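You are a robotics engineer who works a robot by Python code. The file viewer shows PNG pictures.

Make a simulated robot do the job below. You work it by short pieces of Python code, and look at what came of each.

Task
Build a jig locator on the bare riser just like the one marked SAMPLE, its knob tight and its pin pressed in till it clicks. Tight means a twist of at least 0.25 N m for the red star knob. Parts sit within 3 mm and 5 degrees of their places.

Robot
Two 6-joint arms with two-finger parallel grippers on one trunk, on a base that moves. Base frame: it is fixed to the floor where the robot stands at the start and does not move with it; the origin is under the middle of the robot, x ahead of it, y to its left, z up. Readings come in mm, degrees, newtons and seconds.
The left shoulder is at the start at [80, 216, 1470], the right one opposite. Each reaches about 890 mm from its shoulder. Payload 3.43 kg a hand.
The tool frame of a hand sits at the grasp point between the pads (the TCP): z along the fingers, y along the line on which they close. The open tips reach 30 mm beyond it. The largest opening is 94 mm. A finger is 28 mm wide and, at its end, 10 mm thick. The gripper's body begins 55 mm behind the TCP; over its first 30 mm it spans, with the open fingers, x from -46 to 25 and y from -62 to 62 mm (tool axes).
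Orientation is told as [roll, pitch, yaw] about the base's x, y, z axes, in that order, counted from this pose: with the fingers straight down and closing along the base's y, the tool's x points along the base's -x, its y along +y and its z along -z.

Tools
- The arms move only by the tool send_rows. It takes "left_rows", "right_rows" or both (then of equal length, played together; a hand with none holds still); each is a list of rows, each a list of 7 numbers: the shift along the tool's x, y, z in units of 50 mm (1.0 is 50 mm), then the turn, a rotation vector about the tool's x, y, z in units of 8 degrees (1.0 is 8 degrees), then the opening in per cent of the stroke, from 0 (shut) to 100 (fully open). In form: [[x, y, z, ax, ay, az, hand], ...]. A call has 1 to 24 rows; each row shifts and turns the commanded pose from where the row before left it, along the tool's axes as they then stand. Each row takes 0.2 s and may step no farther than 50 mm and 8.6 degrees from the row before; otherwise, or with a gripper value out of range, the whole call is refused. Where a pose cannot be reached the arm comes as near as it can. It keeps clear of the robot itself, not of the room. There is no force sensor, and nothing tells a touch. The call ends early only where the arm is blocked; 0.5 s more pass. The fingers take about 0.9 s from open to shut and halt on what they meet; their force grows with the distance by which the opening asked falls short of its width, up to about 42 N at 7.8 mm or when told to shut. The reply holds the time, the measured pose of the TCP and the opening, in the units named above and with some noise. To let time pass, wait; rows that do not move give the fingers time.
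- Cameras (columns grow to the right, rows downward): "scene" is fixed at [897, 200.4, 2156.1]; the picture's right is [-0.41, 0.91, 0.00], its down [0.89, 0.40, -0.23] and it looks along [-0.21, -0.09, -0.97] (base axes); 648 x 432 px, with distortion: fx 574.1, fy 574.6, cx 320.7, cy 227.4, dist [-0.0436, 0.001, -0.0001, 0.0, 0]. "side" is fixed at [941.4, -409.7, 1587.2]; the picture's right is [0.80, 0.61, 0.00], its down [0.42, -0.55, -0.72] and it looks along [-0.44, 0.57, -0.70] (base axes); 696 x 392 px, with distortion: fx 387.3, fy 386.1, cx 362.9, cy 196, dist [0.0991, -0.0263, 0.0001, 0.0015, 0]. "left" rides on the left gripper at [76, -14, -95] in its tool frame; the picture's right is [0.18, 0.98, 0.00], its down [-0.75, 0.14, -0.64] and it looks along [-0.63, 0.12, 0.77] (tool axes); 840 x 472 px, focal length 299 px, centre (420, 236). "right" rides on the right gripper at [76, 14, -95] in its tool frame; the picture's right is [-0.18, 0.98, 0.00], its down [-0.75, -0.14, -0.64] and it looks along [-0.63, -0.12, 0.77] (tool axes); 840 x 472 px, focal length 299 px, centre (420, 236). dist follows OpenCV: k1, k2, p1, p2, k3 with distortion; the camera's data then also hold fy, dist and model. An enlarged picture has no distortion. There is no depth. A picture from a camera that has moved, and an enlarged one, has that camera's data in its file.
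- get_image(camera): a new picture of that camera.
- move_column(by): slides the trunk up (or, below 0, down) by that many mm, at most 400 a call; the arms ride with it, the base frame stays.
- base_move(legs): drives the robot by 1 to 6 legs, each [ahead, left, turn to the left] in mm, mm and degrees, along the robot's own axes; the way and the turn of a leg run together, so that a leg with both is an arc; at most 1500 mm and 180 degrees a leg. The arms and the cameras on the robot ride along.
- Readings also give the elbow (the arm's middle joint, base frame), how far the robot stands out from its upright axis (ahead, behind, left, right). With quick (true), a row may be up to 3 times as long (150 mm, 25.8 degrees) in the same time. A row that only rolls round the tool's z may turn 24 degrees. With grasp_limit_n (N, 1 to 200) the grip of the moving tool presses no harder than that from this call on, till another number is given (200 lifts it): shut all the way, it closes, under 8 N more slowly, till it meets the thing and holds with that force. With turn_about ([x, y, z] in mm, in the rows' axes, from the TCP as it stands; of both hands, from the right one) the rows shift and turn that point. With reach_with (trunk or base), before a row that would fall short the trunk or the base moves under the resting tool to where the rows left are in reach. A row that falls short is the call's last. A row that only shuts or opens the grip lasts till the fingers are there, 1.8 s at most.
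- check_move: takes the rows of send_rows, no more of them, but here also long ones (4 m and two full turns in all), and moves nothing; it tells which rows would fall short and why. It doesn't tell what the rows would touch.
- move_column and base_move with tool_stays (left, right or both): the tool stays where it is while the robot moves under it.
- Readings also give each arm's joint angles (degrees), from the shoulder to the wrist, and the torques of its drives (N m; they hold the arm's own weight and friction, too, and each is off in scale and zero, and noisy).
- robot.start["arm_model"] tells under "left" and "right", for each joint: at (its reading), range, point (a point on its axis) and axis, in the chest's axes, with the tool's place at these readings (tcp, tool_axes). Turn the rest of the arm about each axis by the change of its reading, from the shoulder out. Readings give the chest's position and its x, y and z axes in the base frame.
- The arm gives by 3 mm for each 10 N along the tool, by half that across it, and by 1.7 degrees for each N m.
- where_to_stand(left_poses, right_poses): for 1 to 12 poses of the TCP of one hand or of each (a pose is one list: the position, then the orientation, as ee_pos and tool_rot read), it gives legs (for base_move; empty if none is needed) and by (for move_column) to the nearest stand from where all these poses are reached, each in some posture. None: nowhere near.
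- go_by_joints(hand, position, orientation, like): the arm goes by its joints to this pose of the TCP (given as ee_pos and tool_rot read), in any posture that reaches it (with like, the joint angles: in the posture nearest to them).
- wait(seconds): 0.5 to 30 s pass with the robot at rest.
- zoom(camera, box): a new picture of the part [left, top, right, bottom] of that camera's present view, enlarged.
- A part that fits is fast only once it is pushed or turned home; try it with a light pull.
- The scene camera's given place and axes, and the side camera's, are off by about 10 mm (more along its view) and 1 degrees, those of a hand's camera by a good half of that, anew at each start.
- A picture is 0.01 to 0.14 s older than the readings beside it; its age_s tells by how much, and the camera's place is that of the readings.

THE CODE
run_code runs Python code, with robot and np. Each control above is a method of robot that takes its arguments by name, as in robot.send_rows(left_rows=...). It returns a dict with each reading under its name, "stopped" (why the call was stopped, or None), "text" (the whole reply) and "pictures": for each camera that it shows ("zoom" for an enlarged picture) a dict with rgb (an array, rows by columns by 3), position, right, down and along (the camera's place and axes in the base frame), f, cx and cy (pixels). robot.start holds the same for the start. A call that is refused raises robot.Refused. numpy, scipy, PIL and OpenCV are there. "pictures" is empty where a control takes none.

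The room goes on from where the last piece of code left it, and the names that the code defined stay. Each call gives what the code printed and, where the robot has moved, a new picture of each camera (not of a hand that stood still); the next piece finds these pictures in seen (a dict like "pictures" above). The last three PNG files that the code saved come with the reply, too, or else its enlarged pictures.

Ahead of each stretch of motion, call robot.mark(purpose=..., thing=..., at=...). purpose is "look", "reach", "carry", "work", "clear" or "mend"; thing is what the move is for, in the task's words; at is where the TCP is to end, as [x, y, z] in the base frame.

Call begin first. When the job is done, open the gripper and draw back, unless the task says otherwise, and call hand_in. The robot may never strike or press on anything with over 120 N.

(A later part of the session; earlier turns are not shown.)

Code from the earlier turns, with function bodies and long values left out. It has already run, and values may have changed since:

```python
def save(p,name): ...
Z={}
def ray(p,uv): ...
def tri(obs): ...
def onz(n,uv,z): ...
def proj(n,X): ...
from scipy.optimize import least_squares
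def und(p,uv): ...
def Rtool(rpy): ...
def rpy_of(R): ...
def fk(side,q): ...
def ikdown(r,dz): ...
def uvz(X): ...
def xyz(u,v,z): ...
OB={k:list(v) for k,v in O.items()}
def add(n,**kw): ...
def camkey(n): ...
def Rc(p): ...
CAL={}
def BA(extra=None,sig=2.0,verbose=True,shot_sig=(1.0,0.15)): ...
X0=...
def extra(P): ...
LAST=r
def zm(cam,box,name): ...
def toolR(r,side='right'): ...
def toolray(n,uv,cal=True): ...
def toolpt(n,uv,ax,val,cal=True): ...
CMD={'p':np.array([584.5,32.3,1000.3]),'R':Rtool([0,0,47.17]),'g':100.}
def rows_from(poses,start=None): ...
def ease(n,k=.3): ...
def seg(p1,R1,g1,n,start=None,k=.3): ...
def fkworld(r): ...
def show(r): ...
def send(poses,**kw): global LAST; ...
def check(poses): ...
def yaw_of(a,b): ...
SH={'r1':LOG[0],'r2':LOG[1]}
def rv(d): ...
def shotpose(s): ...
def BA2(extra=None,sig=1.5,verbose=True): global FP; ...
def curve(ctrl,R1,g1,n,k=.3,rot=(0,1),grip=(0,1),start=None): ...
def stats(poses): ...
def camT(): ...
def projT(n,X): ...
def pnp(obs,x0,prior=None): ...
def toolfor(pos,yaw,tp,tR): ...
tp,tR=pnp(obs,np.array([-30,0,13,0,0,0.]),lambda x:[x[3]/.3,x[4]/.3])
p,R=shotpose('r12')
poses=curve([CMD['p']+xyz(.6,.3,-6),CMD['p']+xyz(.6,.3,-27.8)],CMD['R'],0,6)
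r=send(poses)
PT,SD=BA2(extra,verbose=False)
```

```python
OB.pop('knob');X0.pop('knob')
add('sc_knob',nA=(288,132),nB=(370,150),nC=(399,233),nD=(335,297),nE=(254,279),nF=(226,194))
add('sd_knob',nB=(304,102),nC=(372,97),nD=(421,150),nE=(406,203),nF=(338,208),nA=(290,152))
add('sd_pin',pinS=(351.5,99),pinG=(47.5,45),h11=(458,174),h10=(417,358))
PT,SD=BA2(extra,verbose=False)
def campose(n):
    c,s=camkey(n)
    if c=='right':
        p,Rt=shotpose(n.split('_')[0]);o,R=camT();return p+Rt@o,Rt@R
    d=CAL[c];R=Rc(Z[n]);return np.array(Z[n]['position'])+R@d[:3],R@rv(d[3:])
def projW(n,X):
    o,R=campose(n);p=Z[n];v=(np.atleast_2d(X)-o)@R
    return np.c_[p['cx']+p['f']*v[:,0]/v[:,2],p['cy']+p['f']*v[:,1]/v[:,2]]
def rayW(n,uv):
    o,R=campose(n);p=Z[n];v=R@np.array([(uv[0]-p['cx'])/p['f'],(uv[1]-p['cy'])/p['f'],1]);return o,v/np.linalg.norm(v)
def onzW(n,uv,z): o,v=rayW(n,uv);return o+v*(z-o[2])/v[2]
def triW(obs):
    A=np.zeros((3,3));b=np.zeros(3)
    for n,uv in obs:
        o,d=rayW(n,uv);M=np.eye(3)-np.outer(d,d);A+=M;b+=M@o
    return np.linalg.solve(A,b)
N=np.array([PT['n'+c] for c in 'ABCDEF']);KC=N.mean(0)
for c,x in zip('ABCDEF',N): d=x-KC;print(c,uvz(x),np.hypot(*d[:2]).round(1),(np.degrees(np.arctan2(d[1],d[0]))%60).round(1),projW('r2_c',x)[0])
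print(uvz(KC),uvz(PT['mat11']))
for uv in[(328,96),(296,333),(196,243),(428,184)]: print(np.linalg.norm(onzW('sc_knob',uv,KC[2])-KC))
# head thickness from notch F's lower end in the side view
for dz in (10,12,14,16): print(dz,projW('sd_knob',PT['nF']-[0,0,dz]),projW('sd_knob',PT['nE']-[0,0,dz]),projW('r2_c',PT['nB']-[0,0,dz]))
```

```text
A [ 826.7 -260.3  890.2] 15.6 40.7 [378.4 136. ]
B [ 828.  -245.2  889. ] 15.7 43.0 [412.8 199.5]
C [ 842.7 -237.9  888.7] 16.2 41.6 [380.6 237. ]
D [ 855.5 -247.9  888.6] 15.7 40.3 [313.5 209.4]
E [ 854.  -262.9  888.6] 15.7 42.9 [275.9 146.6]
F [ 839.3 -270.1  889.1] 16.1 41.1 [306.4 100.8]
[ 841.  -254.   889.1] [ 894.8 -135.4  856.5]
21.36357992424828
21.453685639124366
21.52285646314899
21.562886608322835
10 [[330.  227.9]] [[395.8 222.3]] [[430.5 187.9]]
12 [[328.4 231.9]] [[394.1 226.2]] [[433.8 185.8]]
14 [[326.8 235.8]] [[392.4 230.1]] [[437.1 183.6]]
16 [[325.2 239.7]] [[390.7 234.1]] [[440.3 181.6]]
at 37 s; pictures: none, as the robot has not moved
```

```python
robot.mark(purpose='clear',thing='black bar',at=(CMD['p']+xyz(0,-10,35)).round().tolist())
r=send([(CMD['p']+[0,0,1.5],CMD['R'],56.)])
tgt=np.r_[KC[:2],902.0]
poses=curve([CMD['p']+xyz(0,0,25),CMD['p']+xyz(4,-25,42),xyz(815,-195,1005),tgt+[0,0,70],tgt+[0,0,35],tgt],Rtool([0,0,131.6]),56,15,k=.25,rot=(.15,.8))
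stats(poses);check(poses)
robot.mark(purpose='reach',thing='red star knob',at=tgt.round().tolist())
r=send(poses);SH['r14']=r
zm('right',[300,110,540,280],'r14_a')
zm('side',[430,280,520,360],'sd_r14')
zm('side',[405,155,495,225],'sd_r14b')
```

```text
t 38.8 stop None | cmd [729.2  24.1 980.9] [-0.2, -0.05, 106.61] | read [728.6  24.6 980.3] [-0.2, -0.1, 106.7] | fk [728.1  25.2 981.6] [-0.15, 0.01, 106.71]
   grip 52.9 q [-9.9, 38.5, 0.0, 54.0, -0.1, -92.4, -49.7] tau [0.71, 25.99, 0.71, 7.52, -0.03, -0.14, -0.13] trunk [-801.0, 39.0]
max step 31.971682799759748 max turn 3.172332319791836 [[729, 24, 989], [731, 17, 1004], [738, -5, 1014], [749, -35, 1016], [761, -64, 1015], [773, -94, 1013], [785, -123, 1010], [797, -152, 1006], [810, -181, 1001], [822, -210, 992], [833, -236, 978], [840, -251, 952], [841, -254, 927], [841, -254, 910], [841, -254, 902]]
every row is in reach
t 42.3 stop None | cmd [ 841. -254.  902.] [0.0, 0.0, 131.6] | read [ 841.5 -253.5  902.4] [0.1, 0.2, 131.8] | fk [ 840.3 -254.1  903.2] [0.14, 0.16, 131.66]
   grip 52.9 q [20.8, 39.6, 0.0, 37.6, -0.2, -77.3, -105.3] tau [0.68, 24.75, 0.75, 7.1, -0.07, -0.3, -0.11] trunk [-801.0, 39.0]
at 42 s; pictures: scene, right, side, r14_a.png, sd_r14.png, sd_r14b.png
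```

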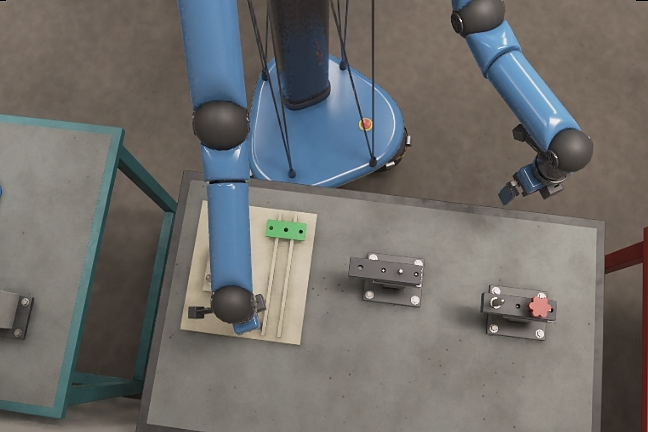

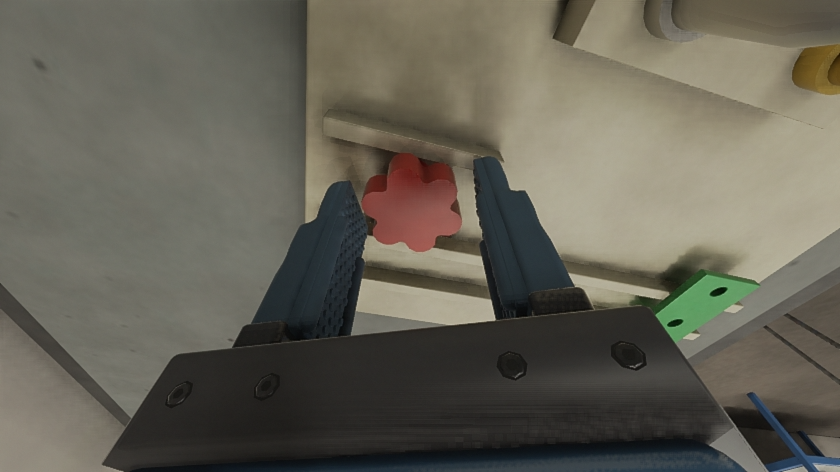

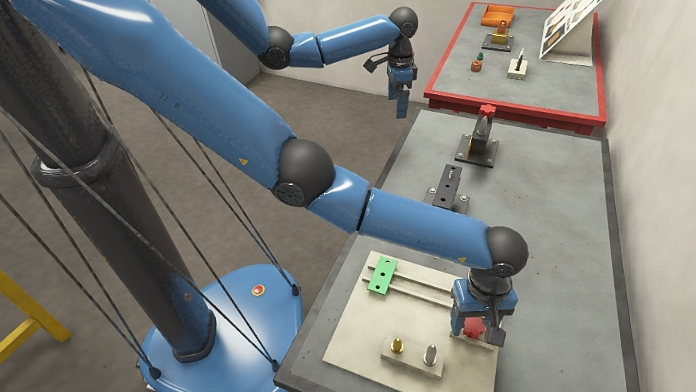

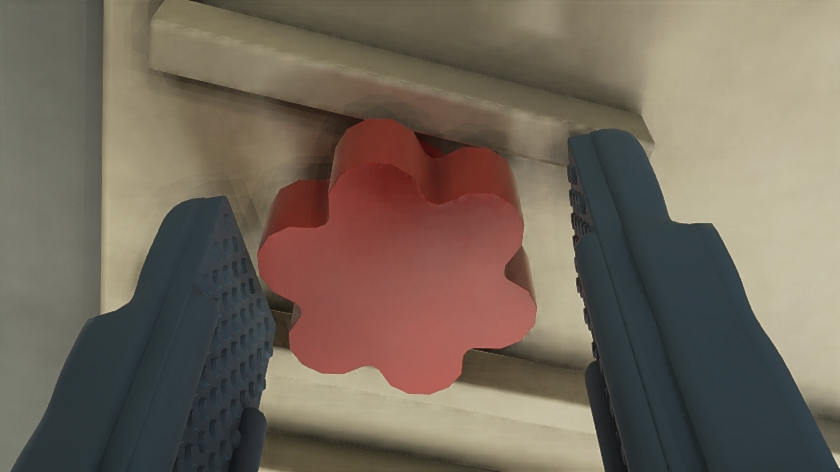

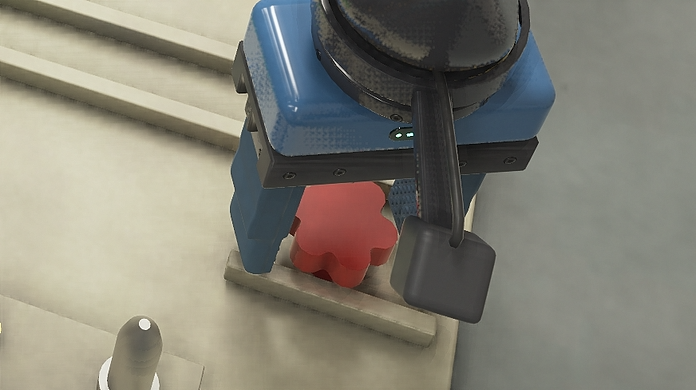

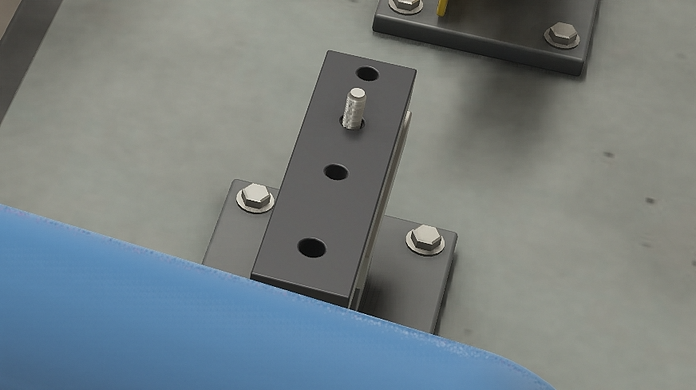

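```python
kn=[(326,224),(430,203),(505,273),(465,353),(375,366),(297,306)]
p,R=shotpose('r14')
for uv in kn: x=toolpt('r14_a',uv,2,p[2]-888.7);print(x,uvz(p+R@x))
add('r14_a',nE=kn[0],nF=kn[1],nA=kn[2],nB=kn[3],nC=kn[4],nD=kn[5])
def knobfit(n,kn,x0=(0,0,14,0)):
    angs=np.array([-30,30,90,150,210,270.])
    def f(x):
        a=np.radians(angs+x[3]);M=np.c_[x[0]+RN*np.cos(a),x[1]+RN*np.sin(a),np.full(6,x[2])]
        ok=[i for i in range(6) if kn[i] is not None]
        return (projT(n,M[ok])-np.array([kn[i] for i in ok])).ravel()
    s=least_squares(f,np.array(x0,float));print('knob in tool',s.x.round(2).tolist(),'res',np.abs(s.fun).max().round(1));return s.x
PT,SD=BA2(extra,verbose=False)
N=np.array([PT['n'+c] for c in 'ABCDEF']);KC=N.mean(0);RN=np.linalg.norm((N-KC)[:,:2],axis=1).mean();print(uvz(KC),RN,N[:,2])
p,R=shotpose('r14');print(R.T@(KC-p))
knobfit('r14_a',kn)
```

```text
[14.6 -9.2 14.5] [ 854.7 -263.6  888.7]
[15.3  6.  14.5] [ 841.2 -270.5  888.8]
[ 1.5 14.9 14.5] [ 827.3 -261.7  888.7]
[-12.9   6.8  14.5] [ 828.8 -245.2  888.7]
[-13.   -8.2  14.5] [ 842.4 -238.9  888.6]
[  1.2 -17.3  14.5] [ 856.6 -248.1  888.7]
[ 841.4 -254.1  888.4] 15.881175599033602 [888.1 889.  888.2 888.7 888.2 888.4]
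[ 0.8 -1.3 14.9]
knob in tool [1.15, -1.19, 14.47, -1.58] res 3.9
at 42 s; pictures: none, as the robot has not moved
```

```python
p0=CMD['p']+CMD['R']@np.array([1.0,-0.7,0.3])
r=send([(p0,CMD['R'],48.),(p0,CMD['R'],0.),(p0,CMD['R'],0.)]);SH['r15']=r
zm('right',[300,110,540,280],'r15_a')
zm('right',[520,0,840,140],'r15_b')
```

```text
t 43.5 stop None | cmd [ 842.1 -254.7  901.7] [0.0, 0.0, 131.6] | read [ 843.5 -254.3  902.1] [0.2, 0.1, 131.8] | fk [ 842.2 -254.8  903.3] [0.14, 0.16, 131.57]
   grip 38.7 q [20.9, 40.2, 0.0, 36.5, -0.2, -76.8, -105.3] tau [0.69, 25.57, 0.58, 7.27, -0.05, -0.23, -0.12] trunk [-801.0, 39.0]
at 44 s; pictures: scene, right, side, r15_a.png, r15_b.png
```

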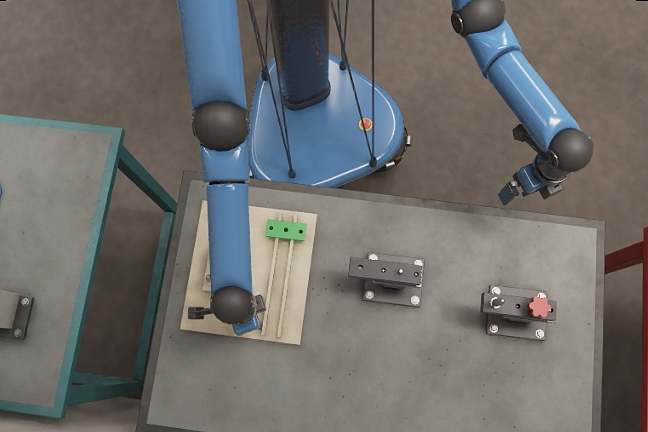

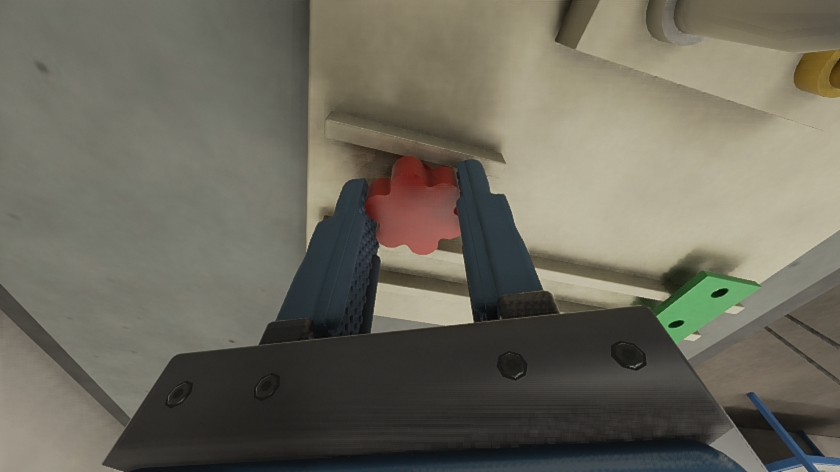

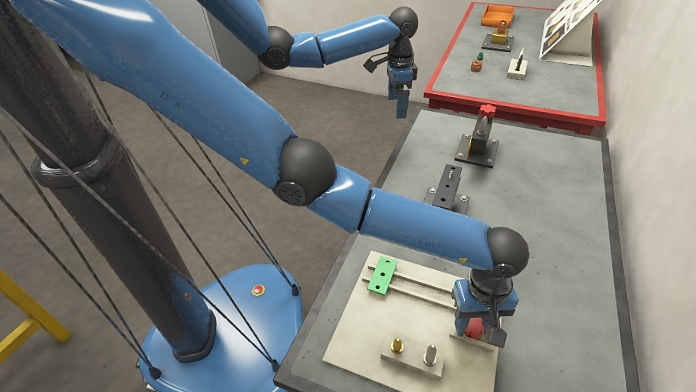

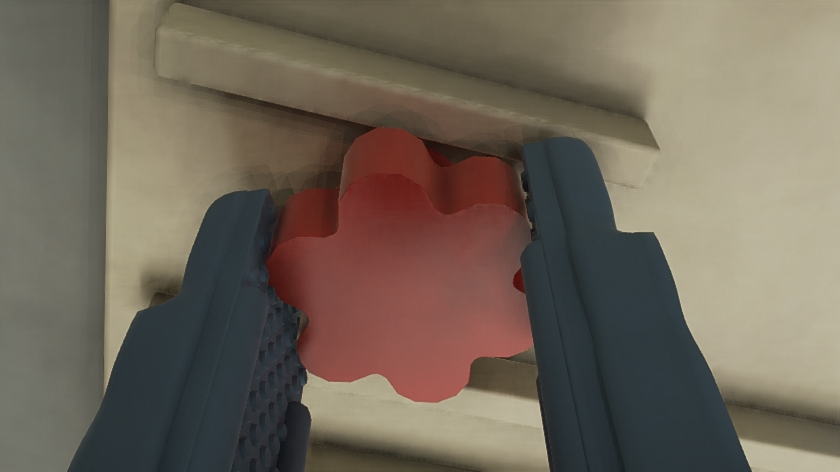

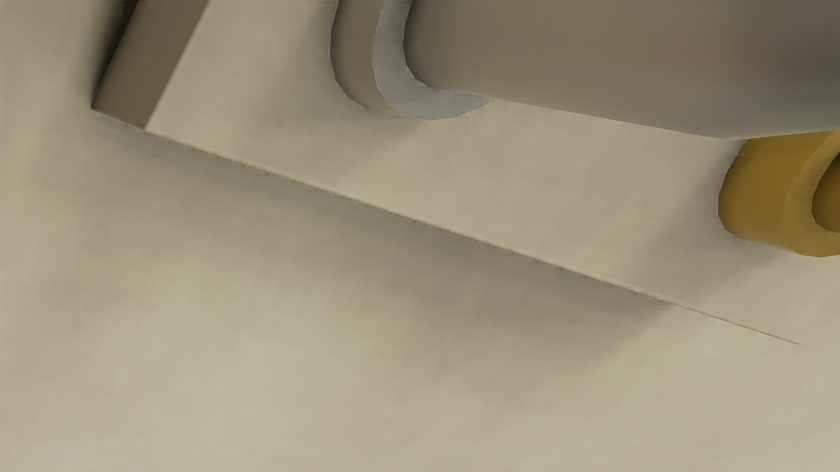

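```python
kx=knobfit('r15_a',[(336,234),(441,214),(513,283),(472,361),(383,374),(307,316)])
R1=Rtool([0,0,212.]);ST=PT['stud'].copy()
p1=np.r_[ST[:2],1036.]-R1@np.array([kx[0],kx[1],0])+xyz(.8,-.5,-.5)
c=uvz(CMD['p'])
poses=curve([xyz(c[0],c[1],935),xyz(c[0]-5,c[1]+15,985),xyz(790,-130,1040),p1+xyz(12,-45,9),p1],R1,0,17,k=.25,rot=(.1,.92))
stats(poses);check(poses)
robot.mark(purpose='carry',thing='red star knob',at=(p1-[0,0,10]).round().tolist())
r=send(poses);SH['r16']=r
zm('right',[280,40,560,280],'r16_a')
zm('side',[415,140,495,210],'sd_r16')
zm('scene',[345,235,455,310],'sc_r16')
```

```text
knob in tool [-0.81, -0.18, 14.43, -1.33] res 3.7
max step 29.162491762372987 max turn 7.143962233381985 [[842, -255, 909], [842, -254, 922], [840, -249, 943], [836, -238, 967], [828, -219, 988], [818, -196, 1003], [808, -171, 1015], [798, -146, 1024], [788, -119, 1031], [778, -92, 1035], [768, -65, 1039], [759, -37, 1041], [750, -10, 1041], [741, 17, 1040], [735, 36, 1039], [732, 49, 1037], [730, 56, 1036]]
every row is in reach
t 47.4 stop None | cmd [ 729.8   56.  1035.5] [0.0, 0.0, -148.0] | read [ 729.4   55.7 1036.2] [-0.1, 0.1, -148.0] | fk [ 728.5   55.5 1037. ] [-0.05, 0.1, -148.08]
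   grip 38.7 q [-12.1, 43.0, 0.0, 55.7, 0.0, -98.6, -152.7] tau [0.79, 27.45, 0.69, 7.22, -0.09, -0.27, -0.1] trunk [-801.0, 39.0]
at 47 s; pictures: scene, right, side, r16_a.png, sd_r16.png, sc_r16.png
```

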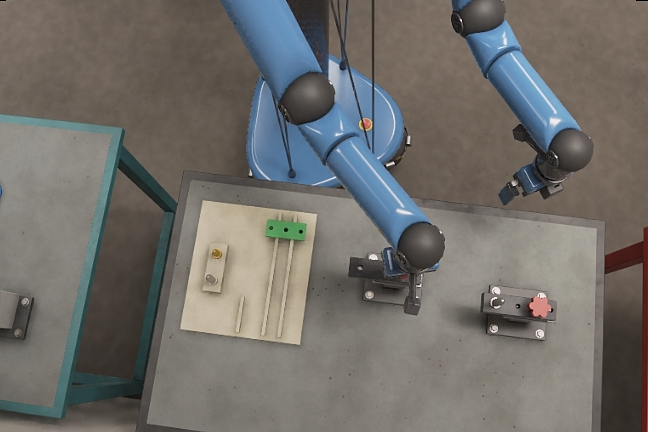

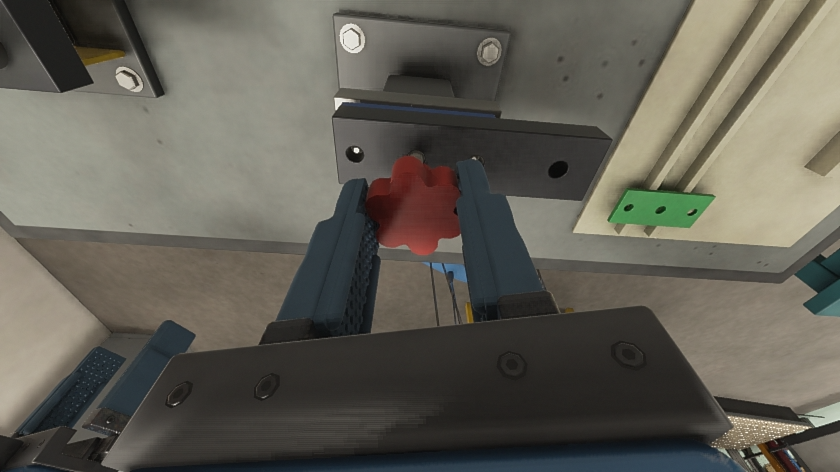

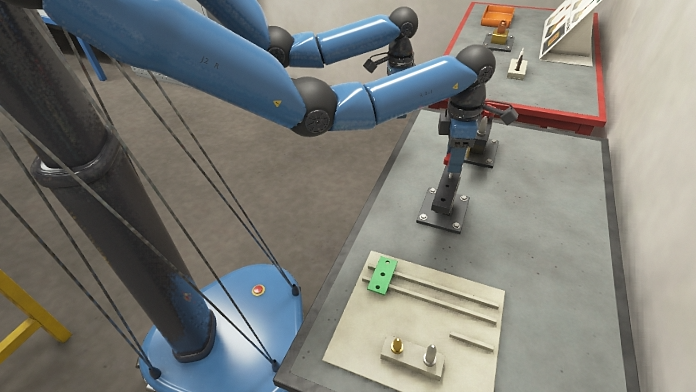

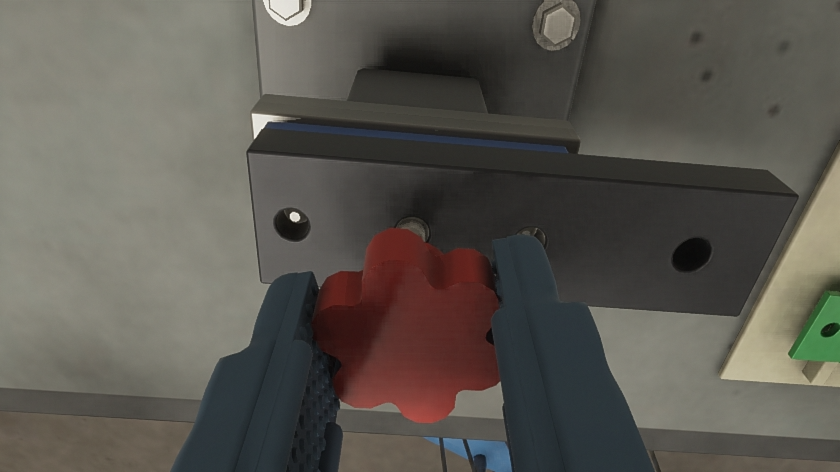

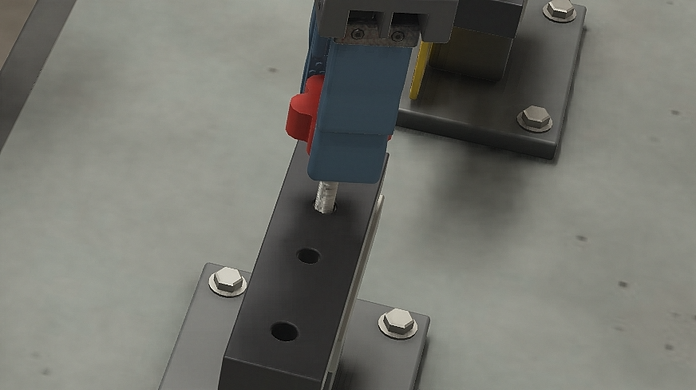

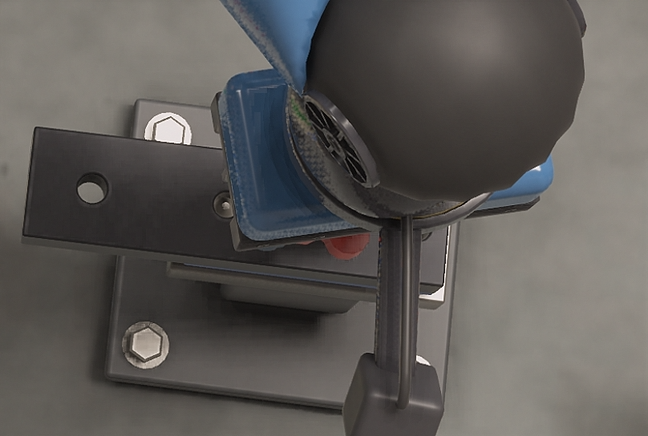

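```python
add('r16_a',y0=(691.5,254.5),y3=(292.5,224),dowB=(294.5,216.5),yc10=(797,195),yc00=(738,315),bolt10=(558,24),sp1=(783,46),sp2=(696,38))
OB['sp1'].pop();OB['sp2'].pop()
add('sc_r16',y0=(93,187.5),yc00=(35,127),yc10=(23,236))
PT,SD=BA2(extra)
p,R=shotpose('r16')
print('knob axis',uvz(p+R@np.array([kx[0],kx[1],46.8])),'stud',uvz(PT['stud']),SD['stud'])
zm('right',[340,140,490,270],'r16_b')
```

```text
rms 0.77 [('stud', 'l_riser', [0.0, 3.0]), ('bolt00', 'l_riser', [-0.0, 4.0]), ('bolt01', 'l_riser', [-1.0, 3.0]), ('nA', 'sd_knob', [0.0, 5.0]), ('nB', 'sd_knob', [4.0, 0.0]), ('nC', 'r14_a', [-4.0, -0.0]), ('nF', 'r14_a', [4.0, 0.0])]
tips [[-0.5, -0.9], [0.1, 1.2], [1.3, 1.1], [1.4, -1.4], [-0.4, -0.5], [0.8, 1.4], [0.9, 0.5], [-1.1, -1.5], [-0.1, -0.5], [-0.3, -0.9], [1.9, -5.3], [-0.8, 0.4], [-2.1, -0.3], [-0.8, 1.6]] FP [13.8  0.9 29.7]
scene [-0.47, 2.24, 15.23, -0.54, -0.35, 0.64] [2.92, 2.71, 1.7, 0.12, 0.13, 0.07]
side [-5.06, 3.98, 12.25, -0.01, 0.1, -0.05] [1.79, 1.93, 1.28, 0.12, 0.11, 0.08]
left [-1.98, -1.29, 8.48, 0.03, 0.09, -0.05] [1.17, 1.29, 1.34, 0.19, 0.15, 0.15]
right [1.78, -3.03, 7.11, -0.15, -0.04, -0.04] [0.28, 0.54, 0.73, 0.1, 0.09, 0.08]
r1 [-0.2, -0.0, -0.33, -0.02, -0.0, 0.04] [0.35, 0.32, 0.37, 0.07, 0.07, 0.06]
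r11 [0.85, -0.01, -0.11, 0.0, -0.02, 0.01] [0.37, 0.32, 0.46, 0.08, 0.08, 0.08]
r12 [0.17, 1.15, 0.44, 0.01, 0.01, 0.02] [0.33, 0.4, 0.54, 0.08, 0.08, 0.08]
r13 [0.36, -0.03, -0.43, 0.01, -0.0, -0.02] [0.26, 0.28, 0.41, 0.08, 0.08, 0.08]
r14 [-0.41, 0.16, 0.13, -0.0, 0.01, -0.03] [0.37, 0.37, 0.44, 0.08, 0.08, 0.08]
r16 [-0.22, -0.0, 0.04, -0.0, 0.01, -0.0] [0.34, 0.38, 0.41, 0.08, 0.08, 0.08]
r2 [0.38, 0.17, -0.22, 0.01, -0.01, -0.01] [0.27, 0.27, 0.35, 0.08, 0.08, 0.07]
r3 [0.31, 0.36, 0.15, 0.01, -0.01, 0.03] [0.26, 0.29, 0.37, 0.08, 0.08, 0.08]
r4 [-0.43, 0.11, 0.11, -0.03, 0.0, -0.01] [0.3, 0.29, 0.44, 0.08, 0.07, 0.08]
r5 [-0.48, -0.63, -0.27, -0.0, 0.0, -0.0] [0.28, 0.3, 0.43, 0.08, 0.08, 0.08]
r6 [-0.32, -0.03, 0.03, 0.0, 0.01, -0.01] [0.34, 0.33, 0.46, 0.08, 0.08, 0.08]
r7 [0.12, -0.04, -0.03, 0.02, 0.02, -0.0] [0.32, 0.38, 0.46, 0.08, 0.08, 0.08]
r8 [0.03, -0.18, 0.56, 0.0, 0.01, -0.0] [0.26, 0.34, 0.45, 0.08, 0.08, 0.08]
r9 [-0.1, -0.68, 0.04, -0.02, 0.0, 0.01] [0.36, 0.39, 0.4, 0.08, 0.08, 0.08]
knob axis [727.5  55.6 990.2] stud [728.2  56.5 984. ] [0.3 0.3 0.9]
at 47 s; pictures: r16_b.png
```

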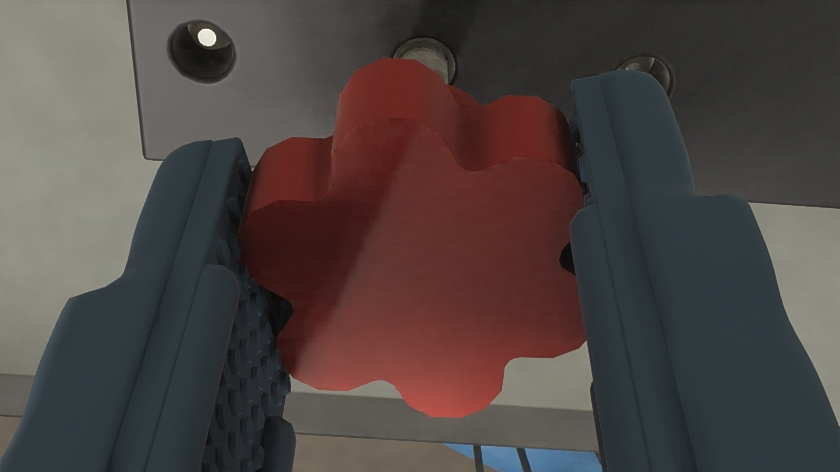

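```python
kx=knobfit('r16_b',[(329,196),(467,170),(561,259),(508,362),(390,380),(291,304)])
p,R=shotpose('r16');err=PT['stud']-(p+R@np.array([kx[0],kx[1],46.8]));print(uvz(err));err[2]=0
p0=CMD['p']+err*.8
poses=[(p0+[0,0,-dz],CMD['R'],0.) for dz in(2,5,8,10)]
r=send(poses);SH['r17']=r
zm('right',[340,140,490,270],'r17_b')
zm('side',[415,140,495,210],'sd_r17')
```

```text
knob in tool [-0.56, -0.04, 14.26, -1.46] res 4.0
[ 0.4  1.  -6.2]
t 48.4 stop None | cmd [ 730.2   56.8 1025.5] [0.0, 0.0, -148.0] | read [ 729.4   56.8 1024.9] [-0.1, 0.0, -148.0] | fk [ 728.6   56.9 1026.1] [-0.0, 0.01, -148.08]
   grip 38.7 q [-12.2, 43.3, 0.0, 53.2, 0.0, -96.5, -152.6] tau [0.41, 26.78, 0.79, 7.96, -0.04, -0.04, -0.1] trunk [-801.0, 39.0]
at 48 s; pictures: scene, right, side, r17_b.png, sd_r17.png
```

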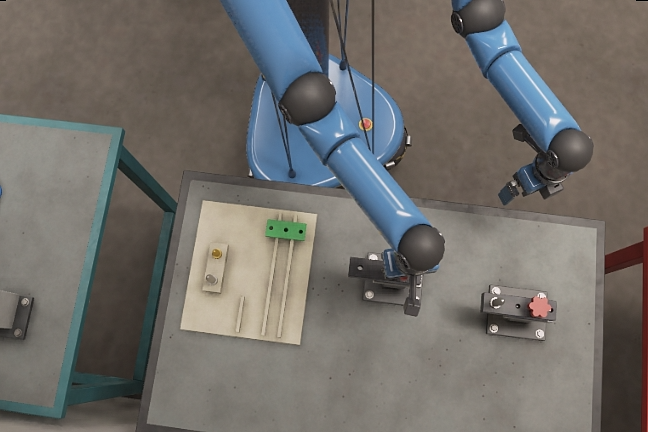

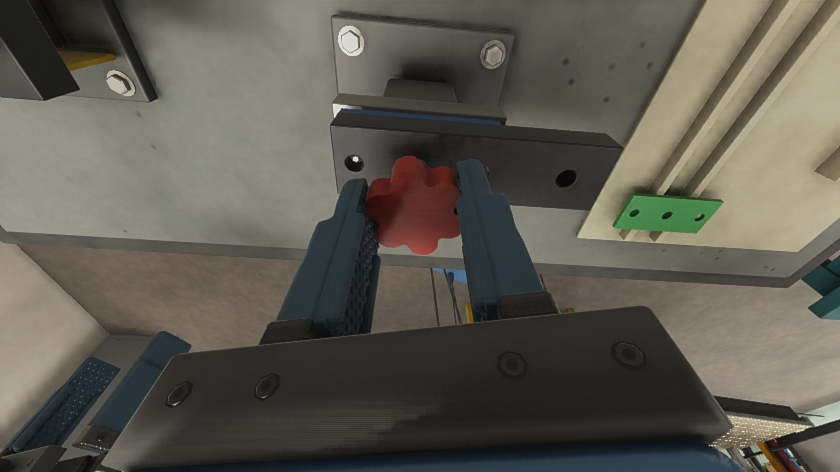

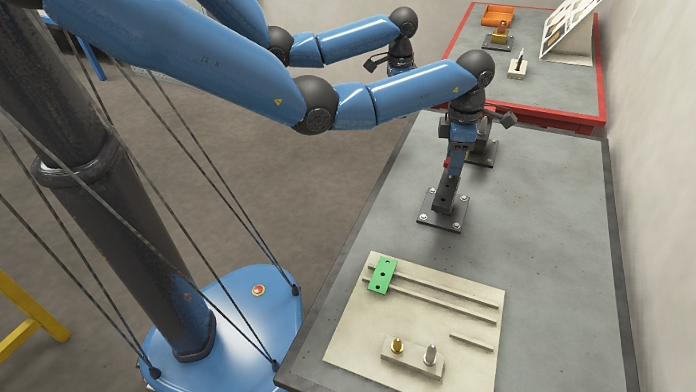

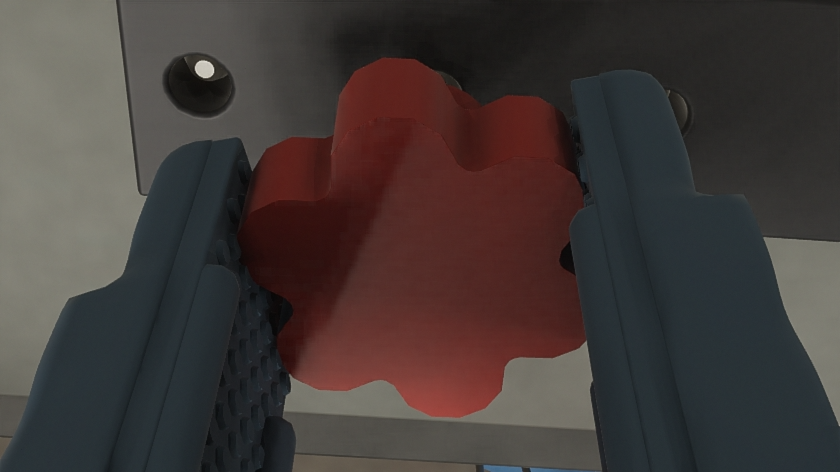

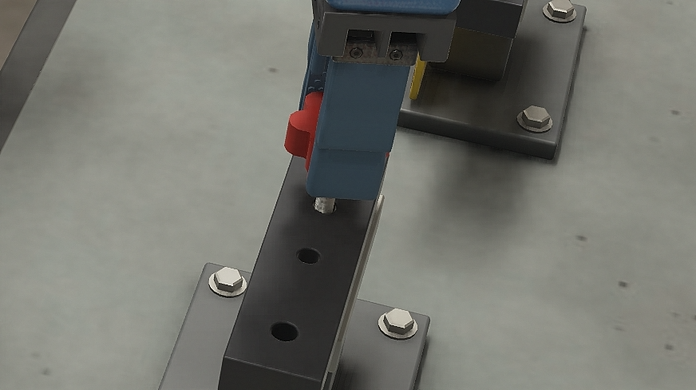

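```python
p0=CMD['p'].copy()
r=send([(p0+[0,0,-dz],CMD['R'],0.) for dz in(2,4,5.5)])
if fkworld(r)[0][2]-CMD['p'][2]<1.8 and r['right_joint torques'][3]>6.3:
    p0=CMD['p'].copy()
    r=send([(p0+[0,0,-dz],CMD['R'],0.) for dz in(2,4)])
SH['r18']=r
zm('right',[340,140,490,270],'r18_b')
zm('side',[415,140,495,210],'sd_r18')
```

```text
t 49.6 stop None | cmd [ 730.2   56.8 1020. ] [0.0, 0.0, -148.0] | read [ 729.2   56.4 1020.3] [-0.1, 0.0, -148.1] | fk [ 728.7   56.6 1021.2] [0.04, 0.14, -148.09]
   grip 38.7 q [-12.2, 43.2, 0.0, 52.5, -0.1, -95.6, -152.6] tau [-0.32, 26.99, 0.72, 7.77, -0.02, -0.22, -0.06] trunk [-801.0, 39.0]
t 50.2 stop None | cmd [ 730.2   56.8 1016. ] [0.0, 0.0, -148.0] | read [ 729.6   56.3 1018.2] [0.0, 0.1, -148.1] | fk [ 729.1   56.9 1018.7] [0.13, -0.04, -148.09]
   grip 38.7 q [-12.2, 43.5, 0.0, 51.5, -0.1, -95.1, -152.6] tau [0.73, 26.08, 0.76, 6.56, 0.02, 0.08, -0.15] trunk [-801.0, 39.0]
at 50 s; pictures: scene, right, side, r18_b.png, sd_r18.png
```

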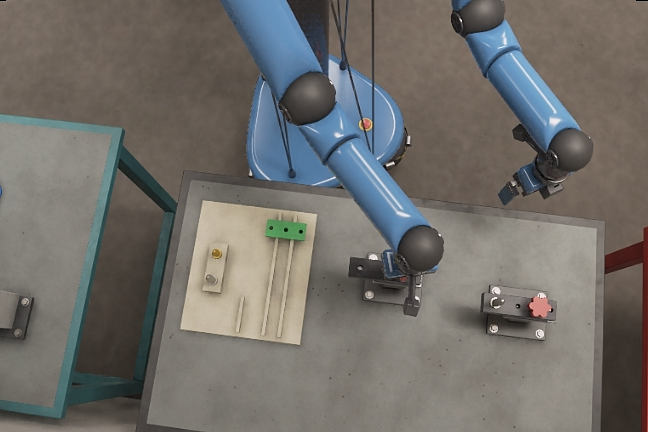

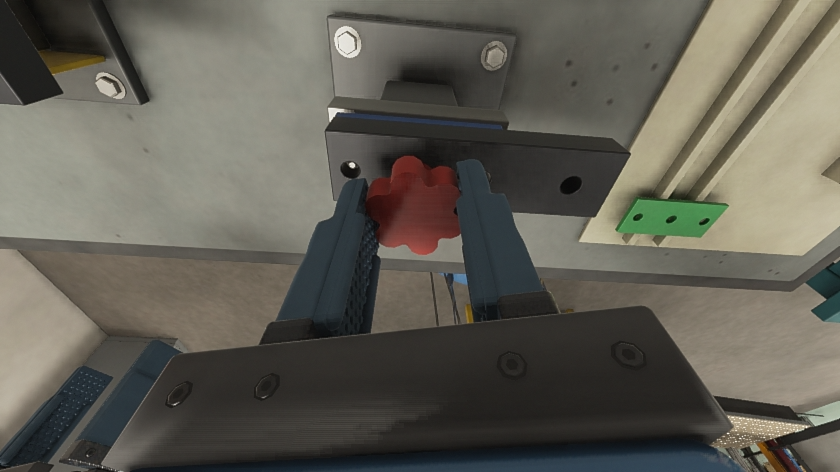

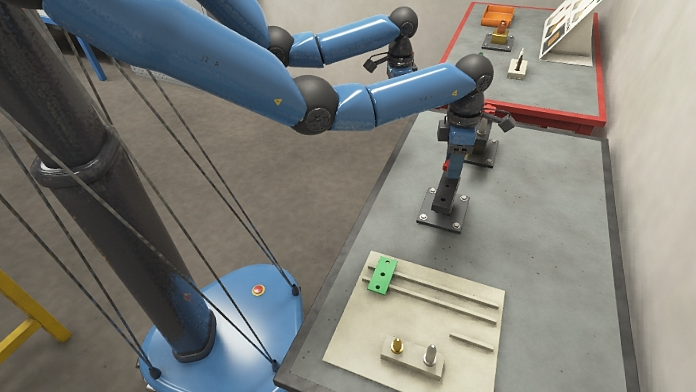

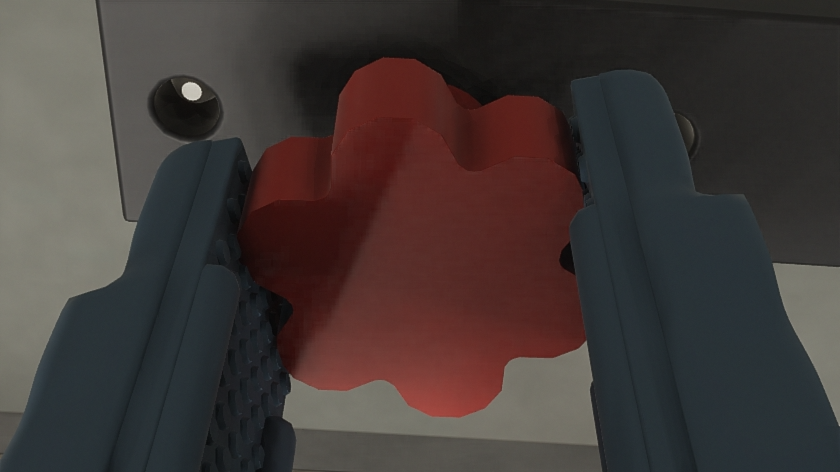

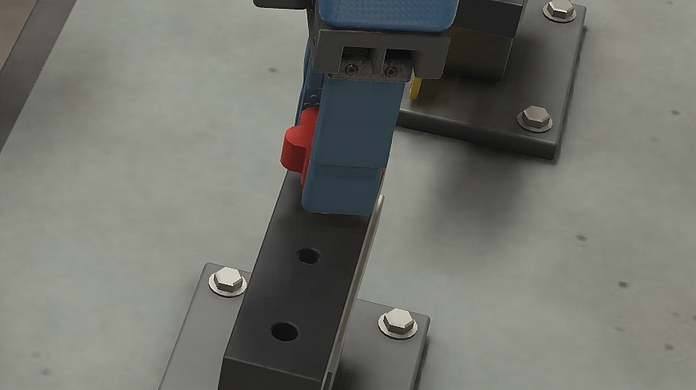

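```python
def roll(total,n,g=None,k=.25):
    g=CMD['g'] if g is None else g
    return [(CMD['p'].copy(),CMD['R']@rv([0,0,total*s]),g) for s in ease(n,k)]
_rows_from=rows_from
def rows_from(poses,start=None):
    rows=_rows_from(poses,start)
    return [[0.0 if abs(x)<1e-7 else x for x in row] for row in rows]
robot.mark(purpose='work',thing='red star knob',at=CMD['p'].round().tolist())
poses=roll(180,10);stats(poses)
r=send(poses);SH['r19']=r
zm('right',[280,40,560,280],'r19_a')
zm('side',[415,140,495,210],'sd_r19')
```

```text
max step 0.0 max turn 22.2772277227723 [[730, 57, 1016], [730, 57, 1016], [730, 57, 1016], [730, 57, 1016], [730, 57, 1016], [730, 57, 1016], [730, 57, 1016], [730, 57, 1016], [730, 57, 1016], [730, 57, 1016]]
t 52.5 stop None | cmd [ 730.2   56.8 1016. ] [0.0, 0.0, 32.0] | read [ 728.7   57.4 1017.1] [0.1, 0.1, 31.8] | fk [ 729.4   57.1 1018.8] [0.22, -0.0, 31.64]
   grip 38.7 q [-12.1, 43.4, 0.0, 51.7, 0.2, -95.0, 27.6] tau [-0.45, 26.16, 0.75, 7.04, 0.23, 0.49, -0.05] trunk [-801.0, 39.0]
at 52 s; pictures: scene, right, side, r19_a.png, sd_r19.png
```

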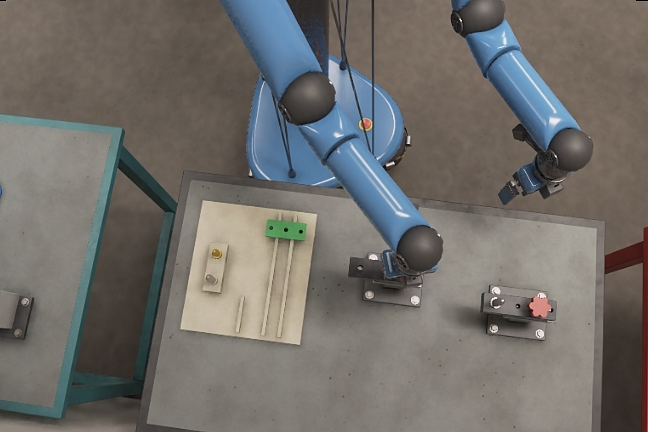

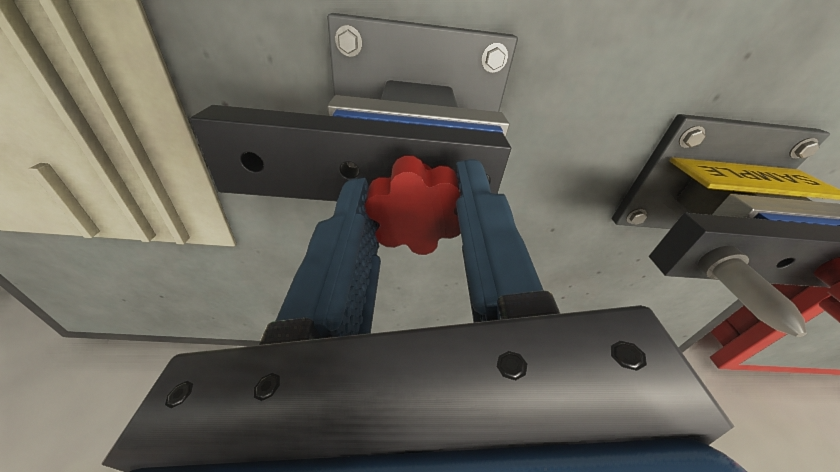

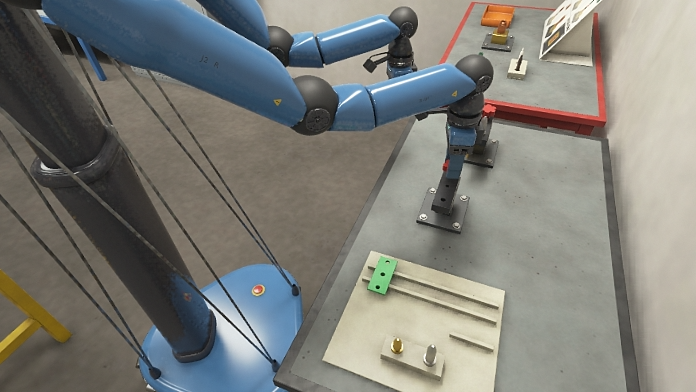

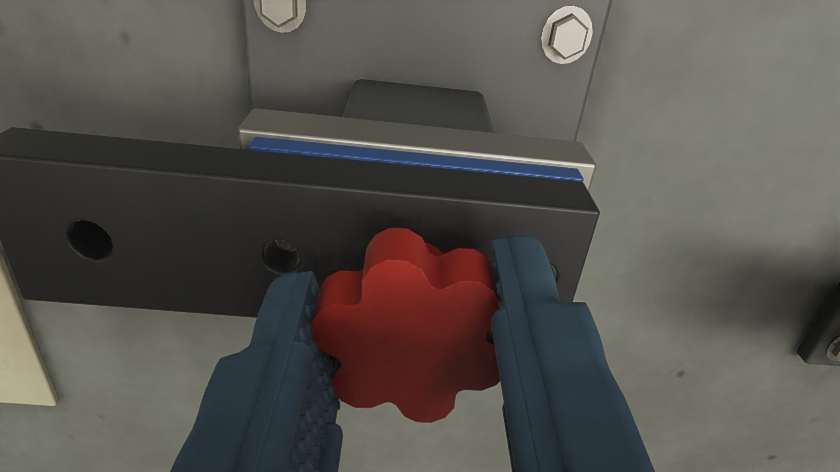

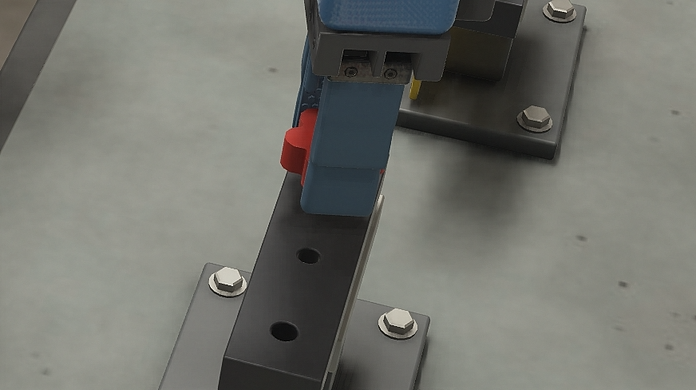

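```python
def redness(n):
    a=Z[n]['rgb'].astype(float);return np.clip((a[...,0]-a[...,1]-15)/(0.45*a[...,0]+1),0,1)
for n in('sd_r16','sd_r17','sd_r18','sd_r19'):
    m=redness(n)[60:200,270:305];ys,xs=np.mgrid[60:200,270:305]
    cols=[c for c in range(m.shape[1]) if m[:,c].sum()>10][3:10]
    mm=m[:,cols];print(n,(mm*ys[:,cols]).sum()/mm.sum(),np.mean(cols)+270)
print(projW('sd_r19',xyz(710,56,1000))-projW('sd_r19',xyz(710,56,1001)))
print(LAST['text'])
poses=roll(120,7);stats(poses)
r=send(poses);SH['r20']=r
zm('right',[280,40,560,280],'r20_a')
zm('side',[415,140,495,210],'sd_r20')
```

```text
sd_r16 116.90705204215155 293.0
sd_r17 133.5687522806489 292.0
sd_r18 148.8591672699815 288.0
sd_r19 150.06298935698223 288.0
[[-0.4  1.8]]
t: 52.5
left_ee_pos: [409.3, 446.3, 1000.0]
left_tool_rot: [0.0, 0.0, 47.2]
left_grip_width: 93.7
left_joint angles: [1.4, 29.2, 0.0, 73.6, 0.0, -102.7, -1.4]
left_joint torques: [-0.4, 22.97, 0.79, 10.2, -0.07, -0.07, 0.1]
left_elbow: [199.0, 208.1, 1168.4]
right_ee_pos: [678.7, 271.5, 1017.1]
right_tool_rot: [0.1, 0.1, 31.8]
right_grip_width: 38.7
right_joint angles: [-12.1, 43.4, 0.0, 51.7, 0.2, -95.0, 27.6]
right_joint torques: [-0.45, 26.16, 0.75, 7.04, 0.23, 0.49, -0.05]
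right_elbow: [517.9, -7.7, 1230.7]
right joints allow a turn about the tool's z of: [140.0, -200.0]
trunk travel left (down, up): [-801.0, 39.0]
robot x, y, heading: [161.5, -153.3, 47.1]
stands out: [710.0, 398.0, 366.0, 380.0]
chest position: [163.4, -153.0, 1468.7]
chest axes: [[0.6801, 0.7331, 0.0004], [-0.7331, 0.6801, 0.0003], [0.0, -0.0005, 1.0]]
max step 0.0 max turn 20.81268582755205 [[730, 57, 1016], [730, 57, 1016], [730, 57, 1016], [730, 57, 1016], [730, 57, 1016], [730, 57, 1016], [730, 57, 1016]]
t 54.2 stop None | cmd [ 730.2   56.8 1016. ] [0.0, 0.0, -88.0] | read [ 729.    57.8 1016.7] [0.2, 0.0, -88.2] | fk [ 729.3   57.  1017.7] [0.14, 0.04, -88.39]
   grip 38.7 q [-12.2, 43.4, 0.0, 51.5, -0.1, -94.8, 147.7] tau [1.48, 27.05, 0.6, 6.74, -0.17, 0.77, -0.09] trunk [-801.0, 39.0]
at 54 s; pictures: scene, right, side, r20_a.png, sd_r20.png
```

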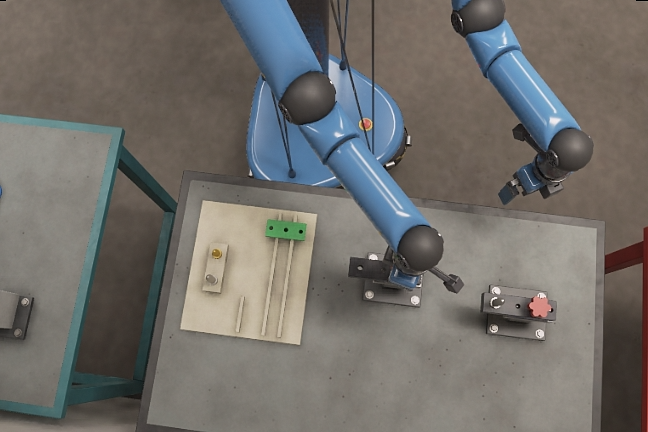

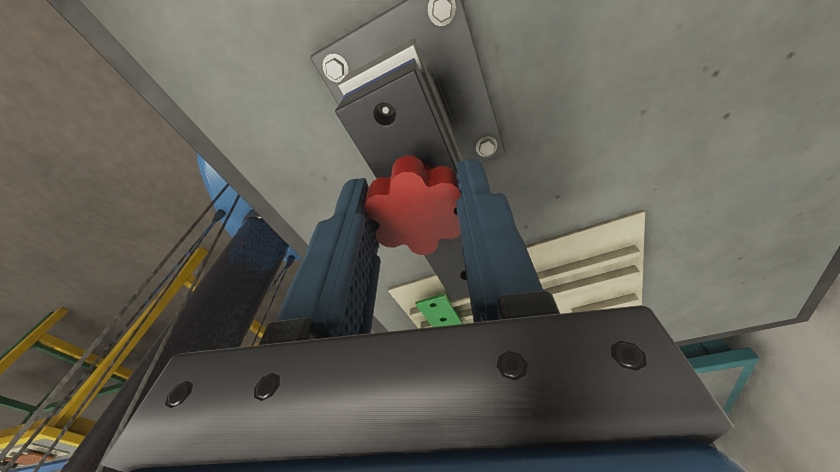

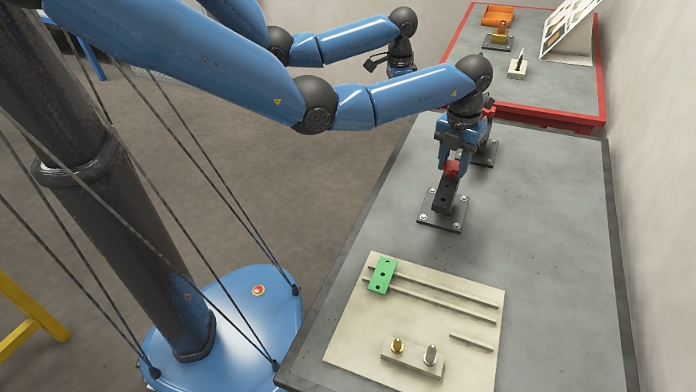

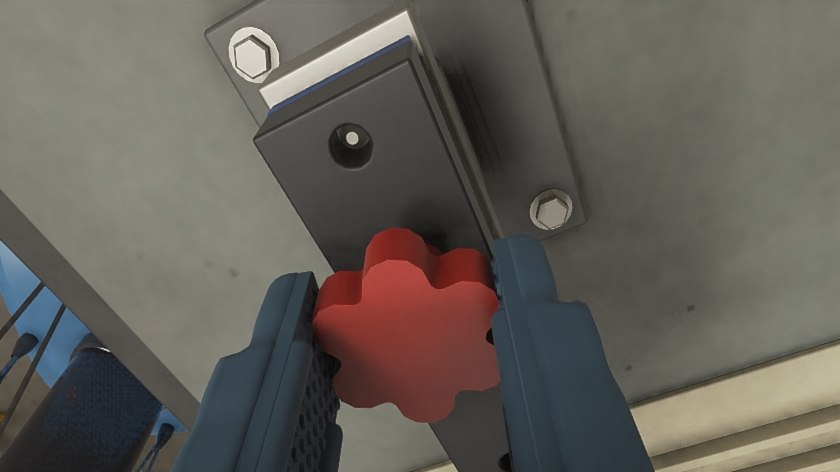

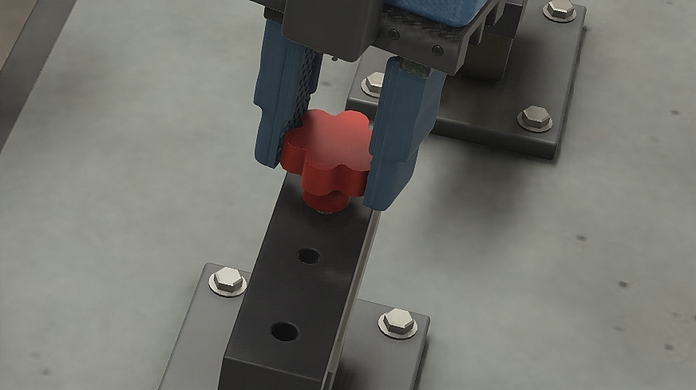

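```python
def regrip(back=300,n=15,shift=np.zeros(3)):
    p=CMD['p']+shift;R=CMD['R']
    poses=[(CMD['p'].copy(),R,55.)]
    if np.any(shift): poses.append((p,R,55.))
    poses+=[(p,R@rv([0,0,-back*s]),55.) for s in ease(n,.16)]
    poses+=[poses[-1],(p,poses[-1][1],0.)]
    return poses
poses=regrip(shift=xyz(-.5,-.3,-.5));stats(poses[:])
robot.mark(purpose='work',thing='red star knob',at=CMD['p'].round().tolist())
r=send(poses)
zm('right',[340,140,490,270],'r21_b');SH['r21']=r
if 37.5<r['right_grip_width']<40:
    r=send(roll(300,15,k=.16));SH['r22']=r
    zm('side',[415,140,495,210],'sd_r22')
    zm('side',[432,152,472,190],'sd_r22b')
```

```text
max step 0.7681145747868285 max turn 22.819472616632904 [[730, 57, 1016], [730, 57, 1016], [730, 57, 1016], [730, 57, 1016], [730, 57, 1016], [730, 57, 1016], [730, 57, 1016], [730, 57, 1016], [730, 57, 1016], [730, 57, 1016], [730, 57, 1016], [730, 57, 1016], [730, 57, 1016], [730, 57, 1016], [730, 57, 1016], [730, 57, 1016], [730, 57, 1016], [730, 57, 1016], [730, 57, 1016]]
t 59.3 stop None | cmd [ 729.7   56.5 1015.5] [0.0, 0.0, -148.0] | read [ 730.5   58.5 1015.8] [0.4, 0.0, -148.1] | fk [ 729.    57.2 1017.1] [0.26, 0.15, -148.11]
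   grip 38.6 q [-12.3, 43.5, 0.0, 51.2, -0.3, -94.7, -152.5] tau [-0.84, 27.25, 0.75, 7.54, 0.27, 0.56, -0.13] trunk [-801.0, 39.0]
t 62.7 stop None | cmd [ 729.7   56.5 1015.5] [0.0, 0.0, -88.0] | read [ 730.2   55.8 1015.8] [0.2, -0.1, -87.9] | fk [ 728.6   55.8 1015.7] [0.23, -0.02, -88.0]
   grip 38.6 q [-12.2, 43.1, 0.0, 51.7, -0.2, -94.7, 147.3] tau [0.95, 29.62, 0.65, 8.49, -0.09, 0.32, -0.06] trunk [-801.0, 39.0]
at 63 s; pictures: scene, side, r21_b.png, sd_r22.png, sd_r22b.png
```

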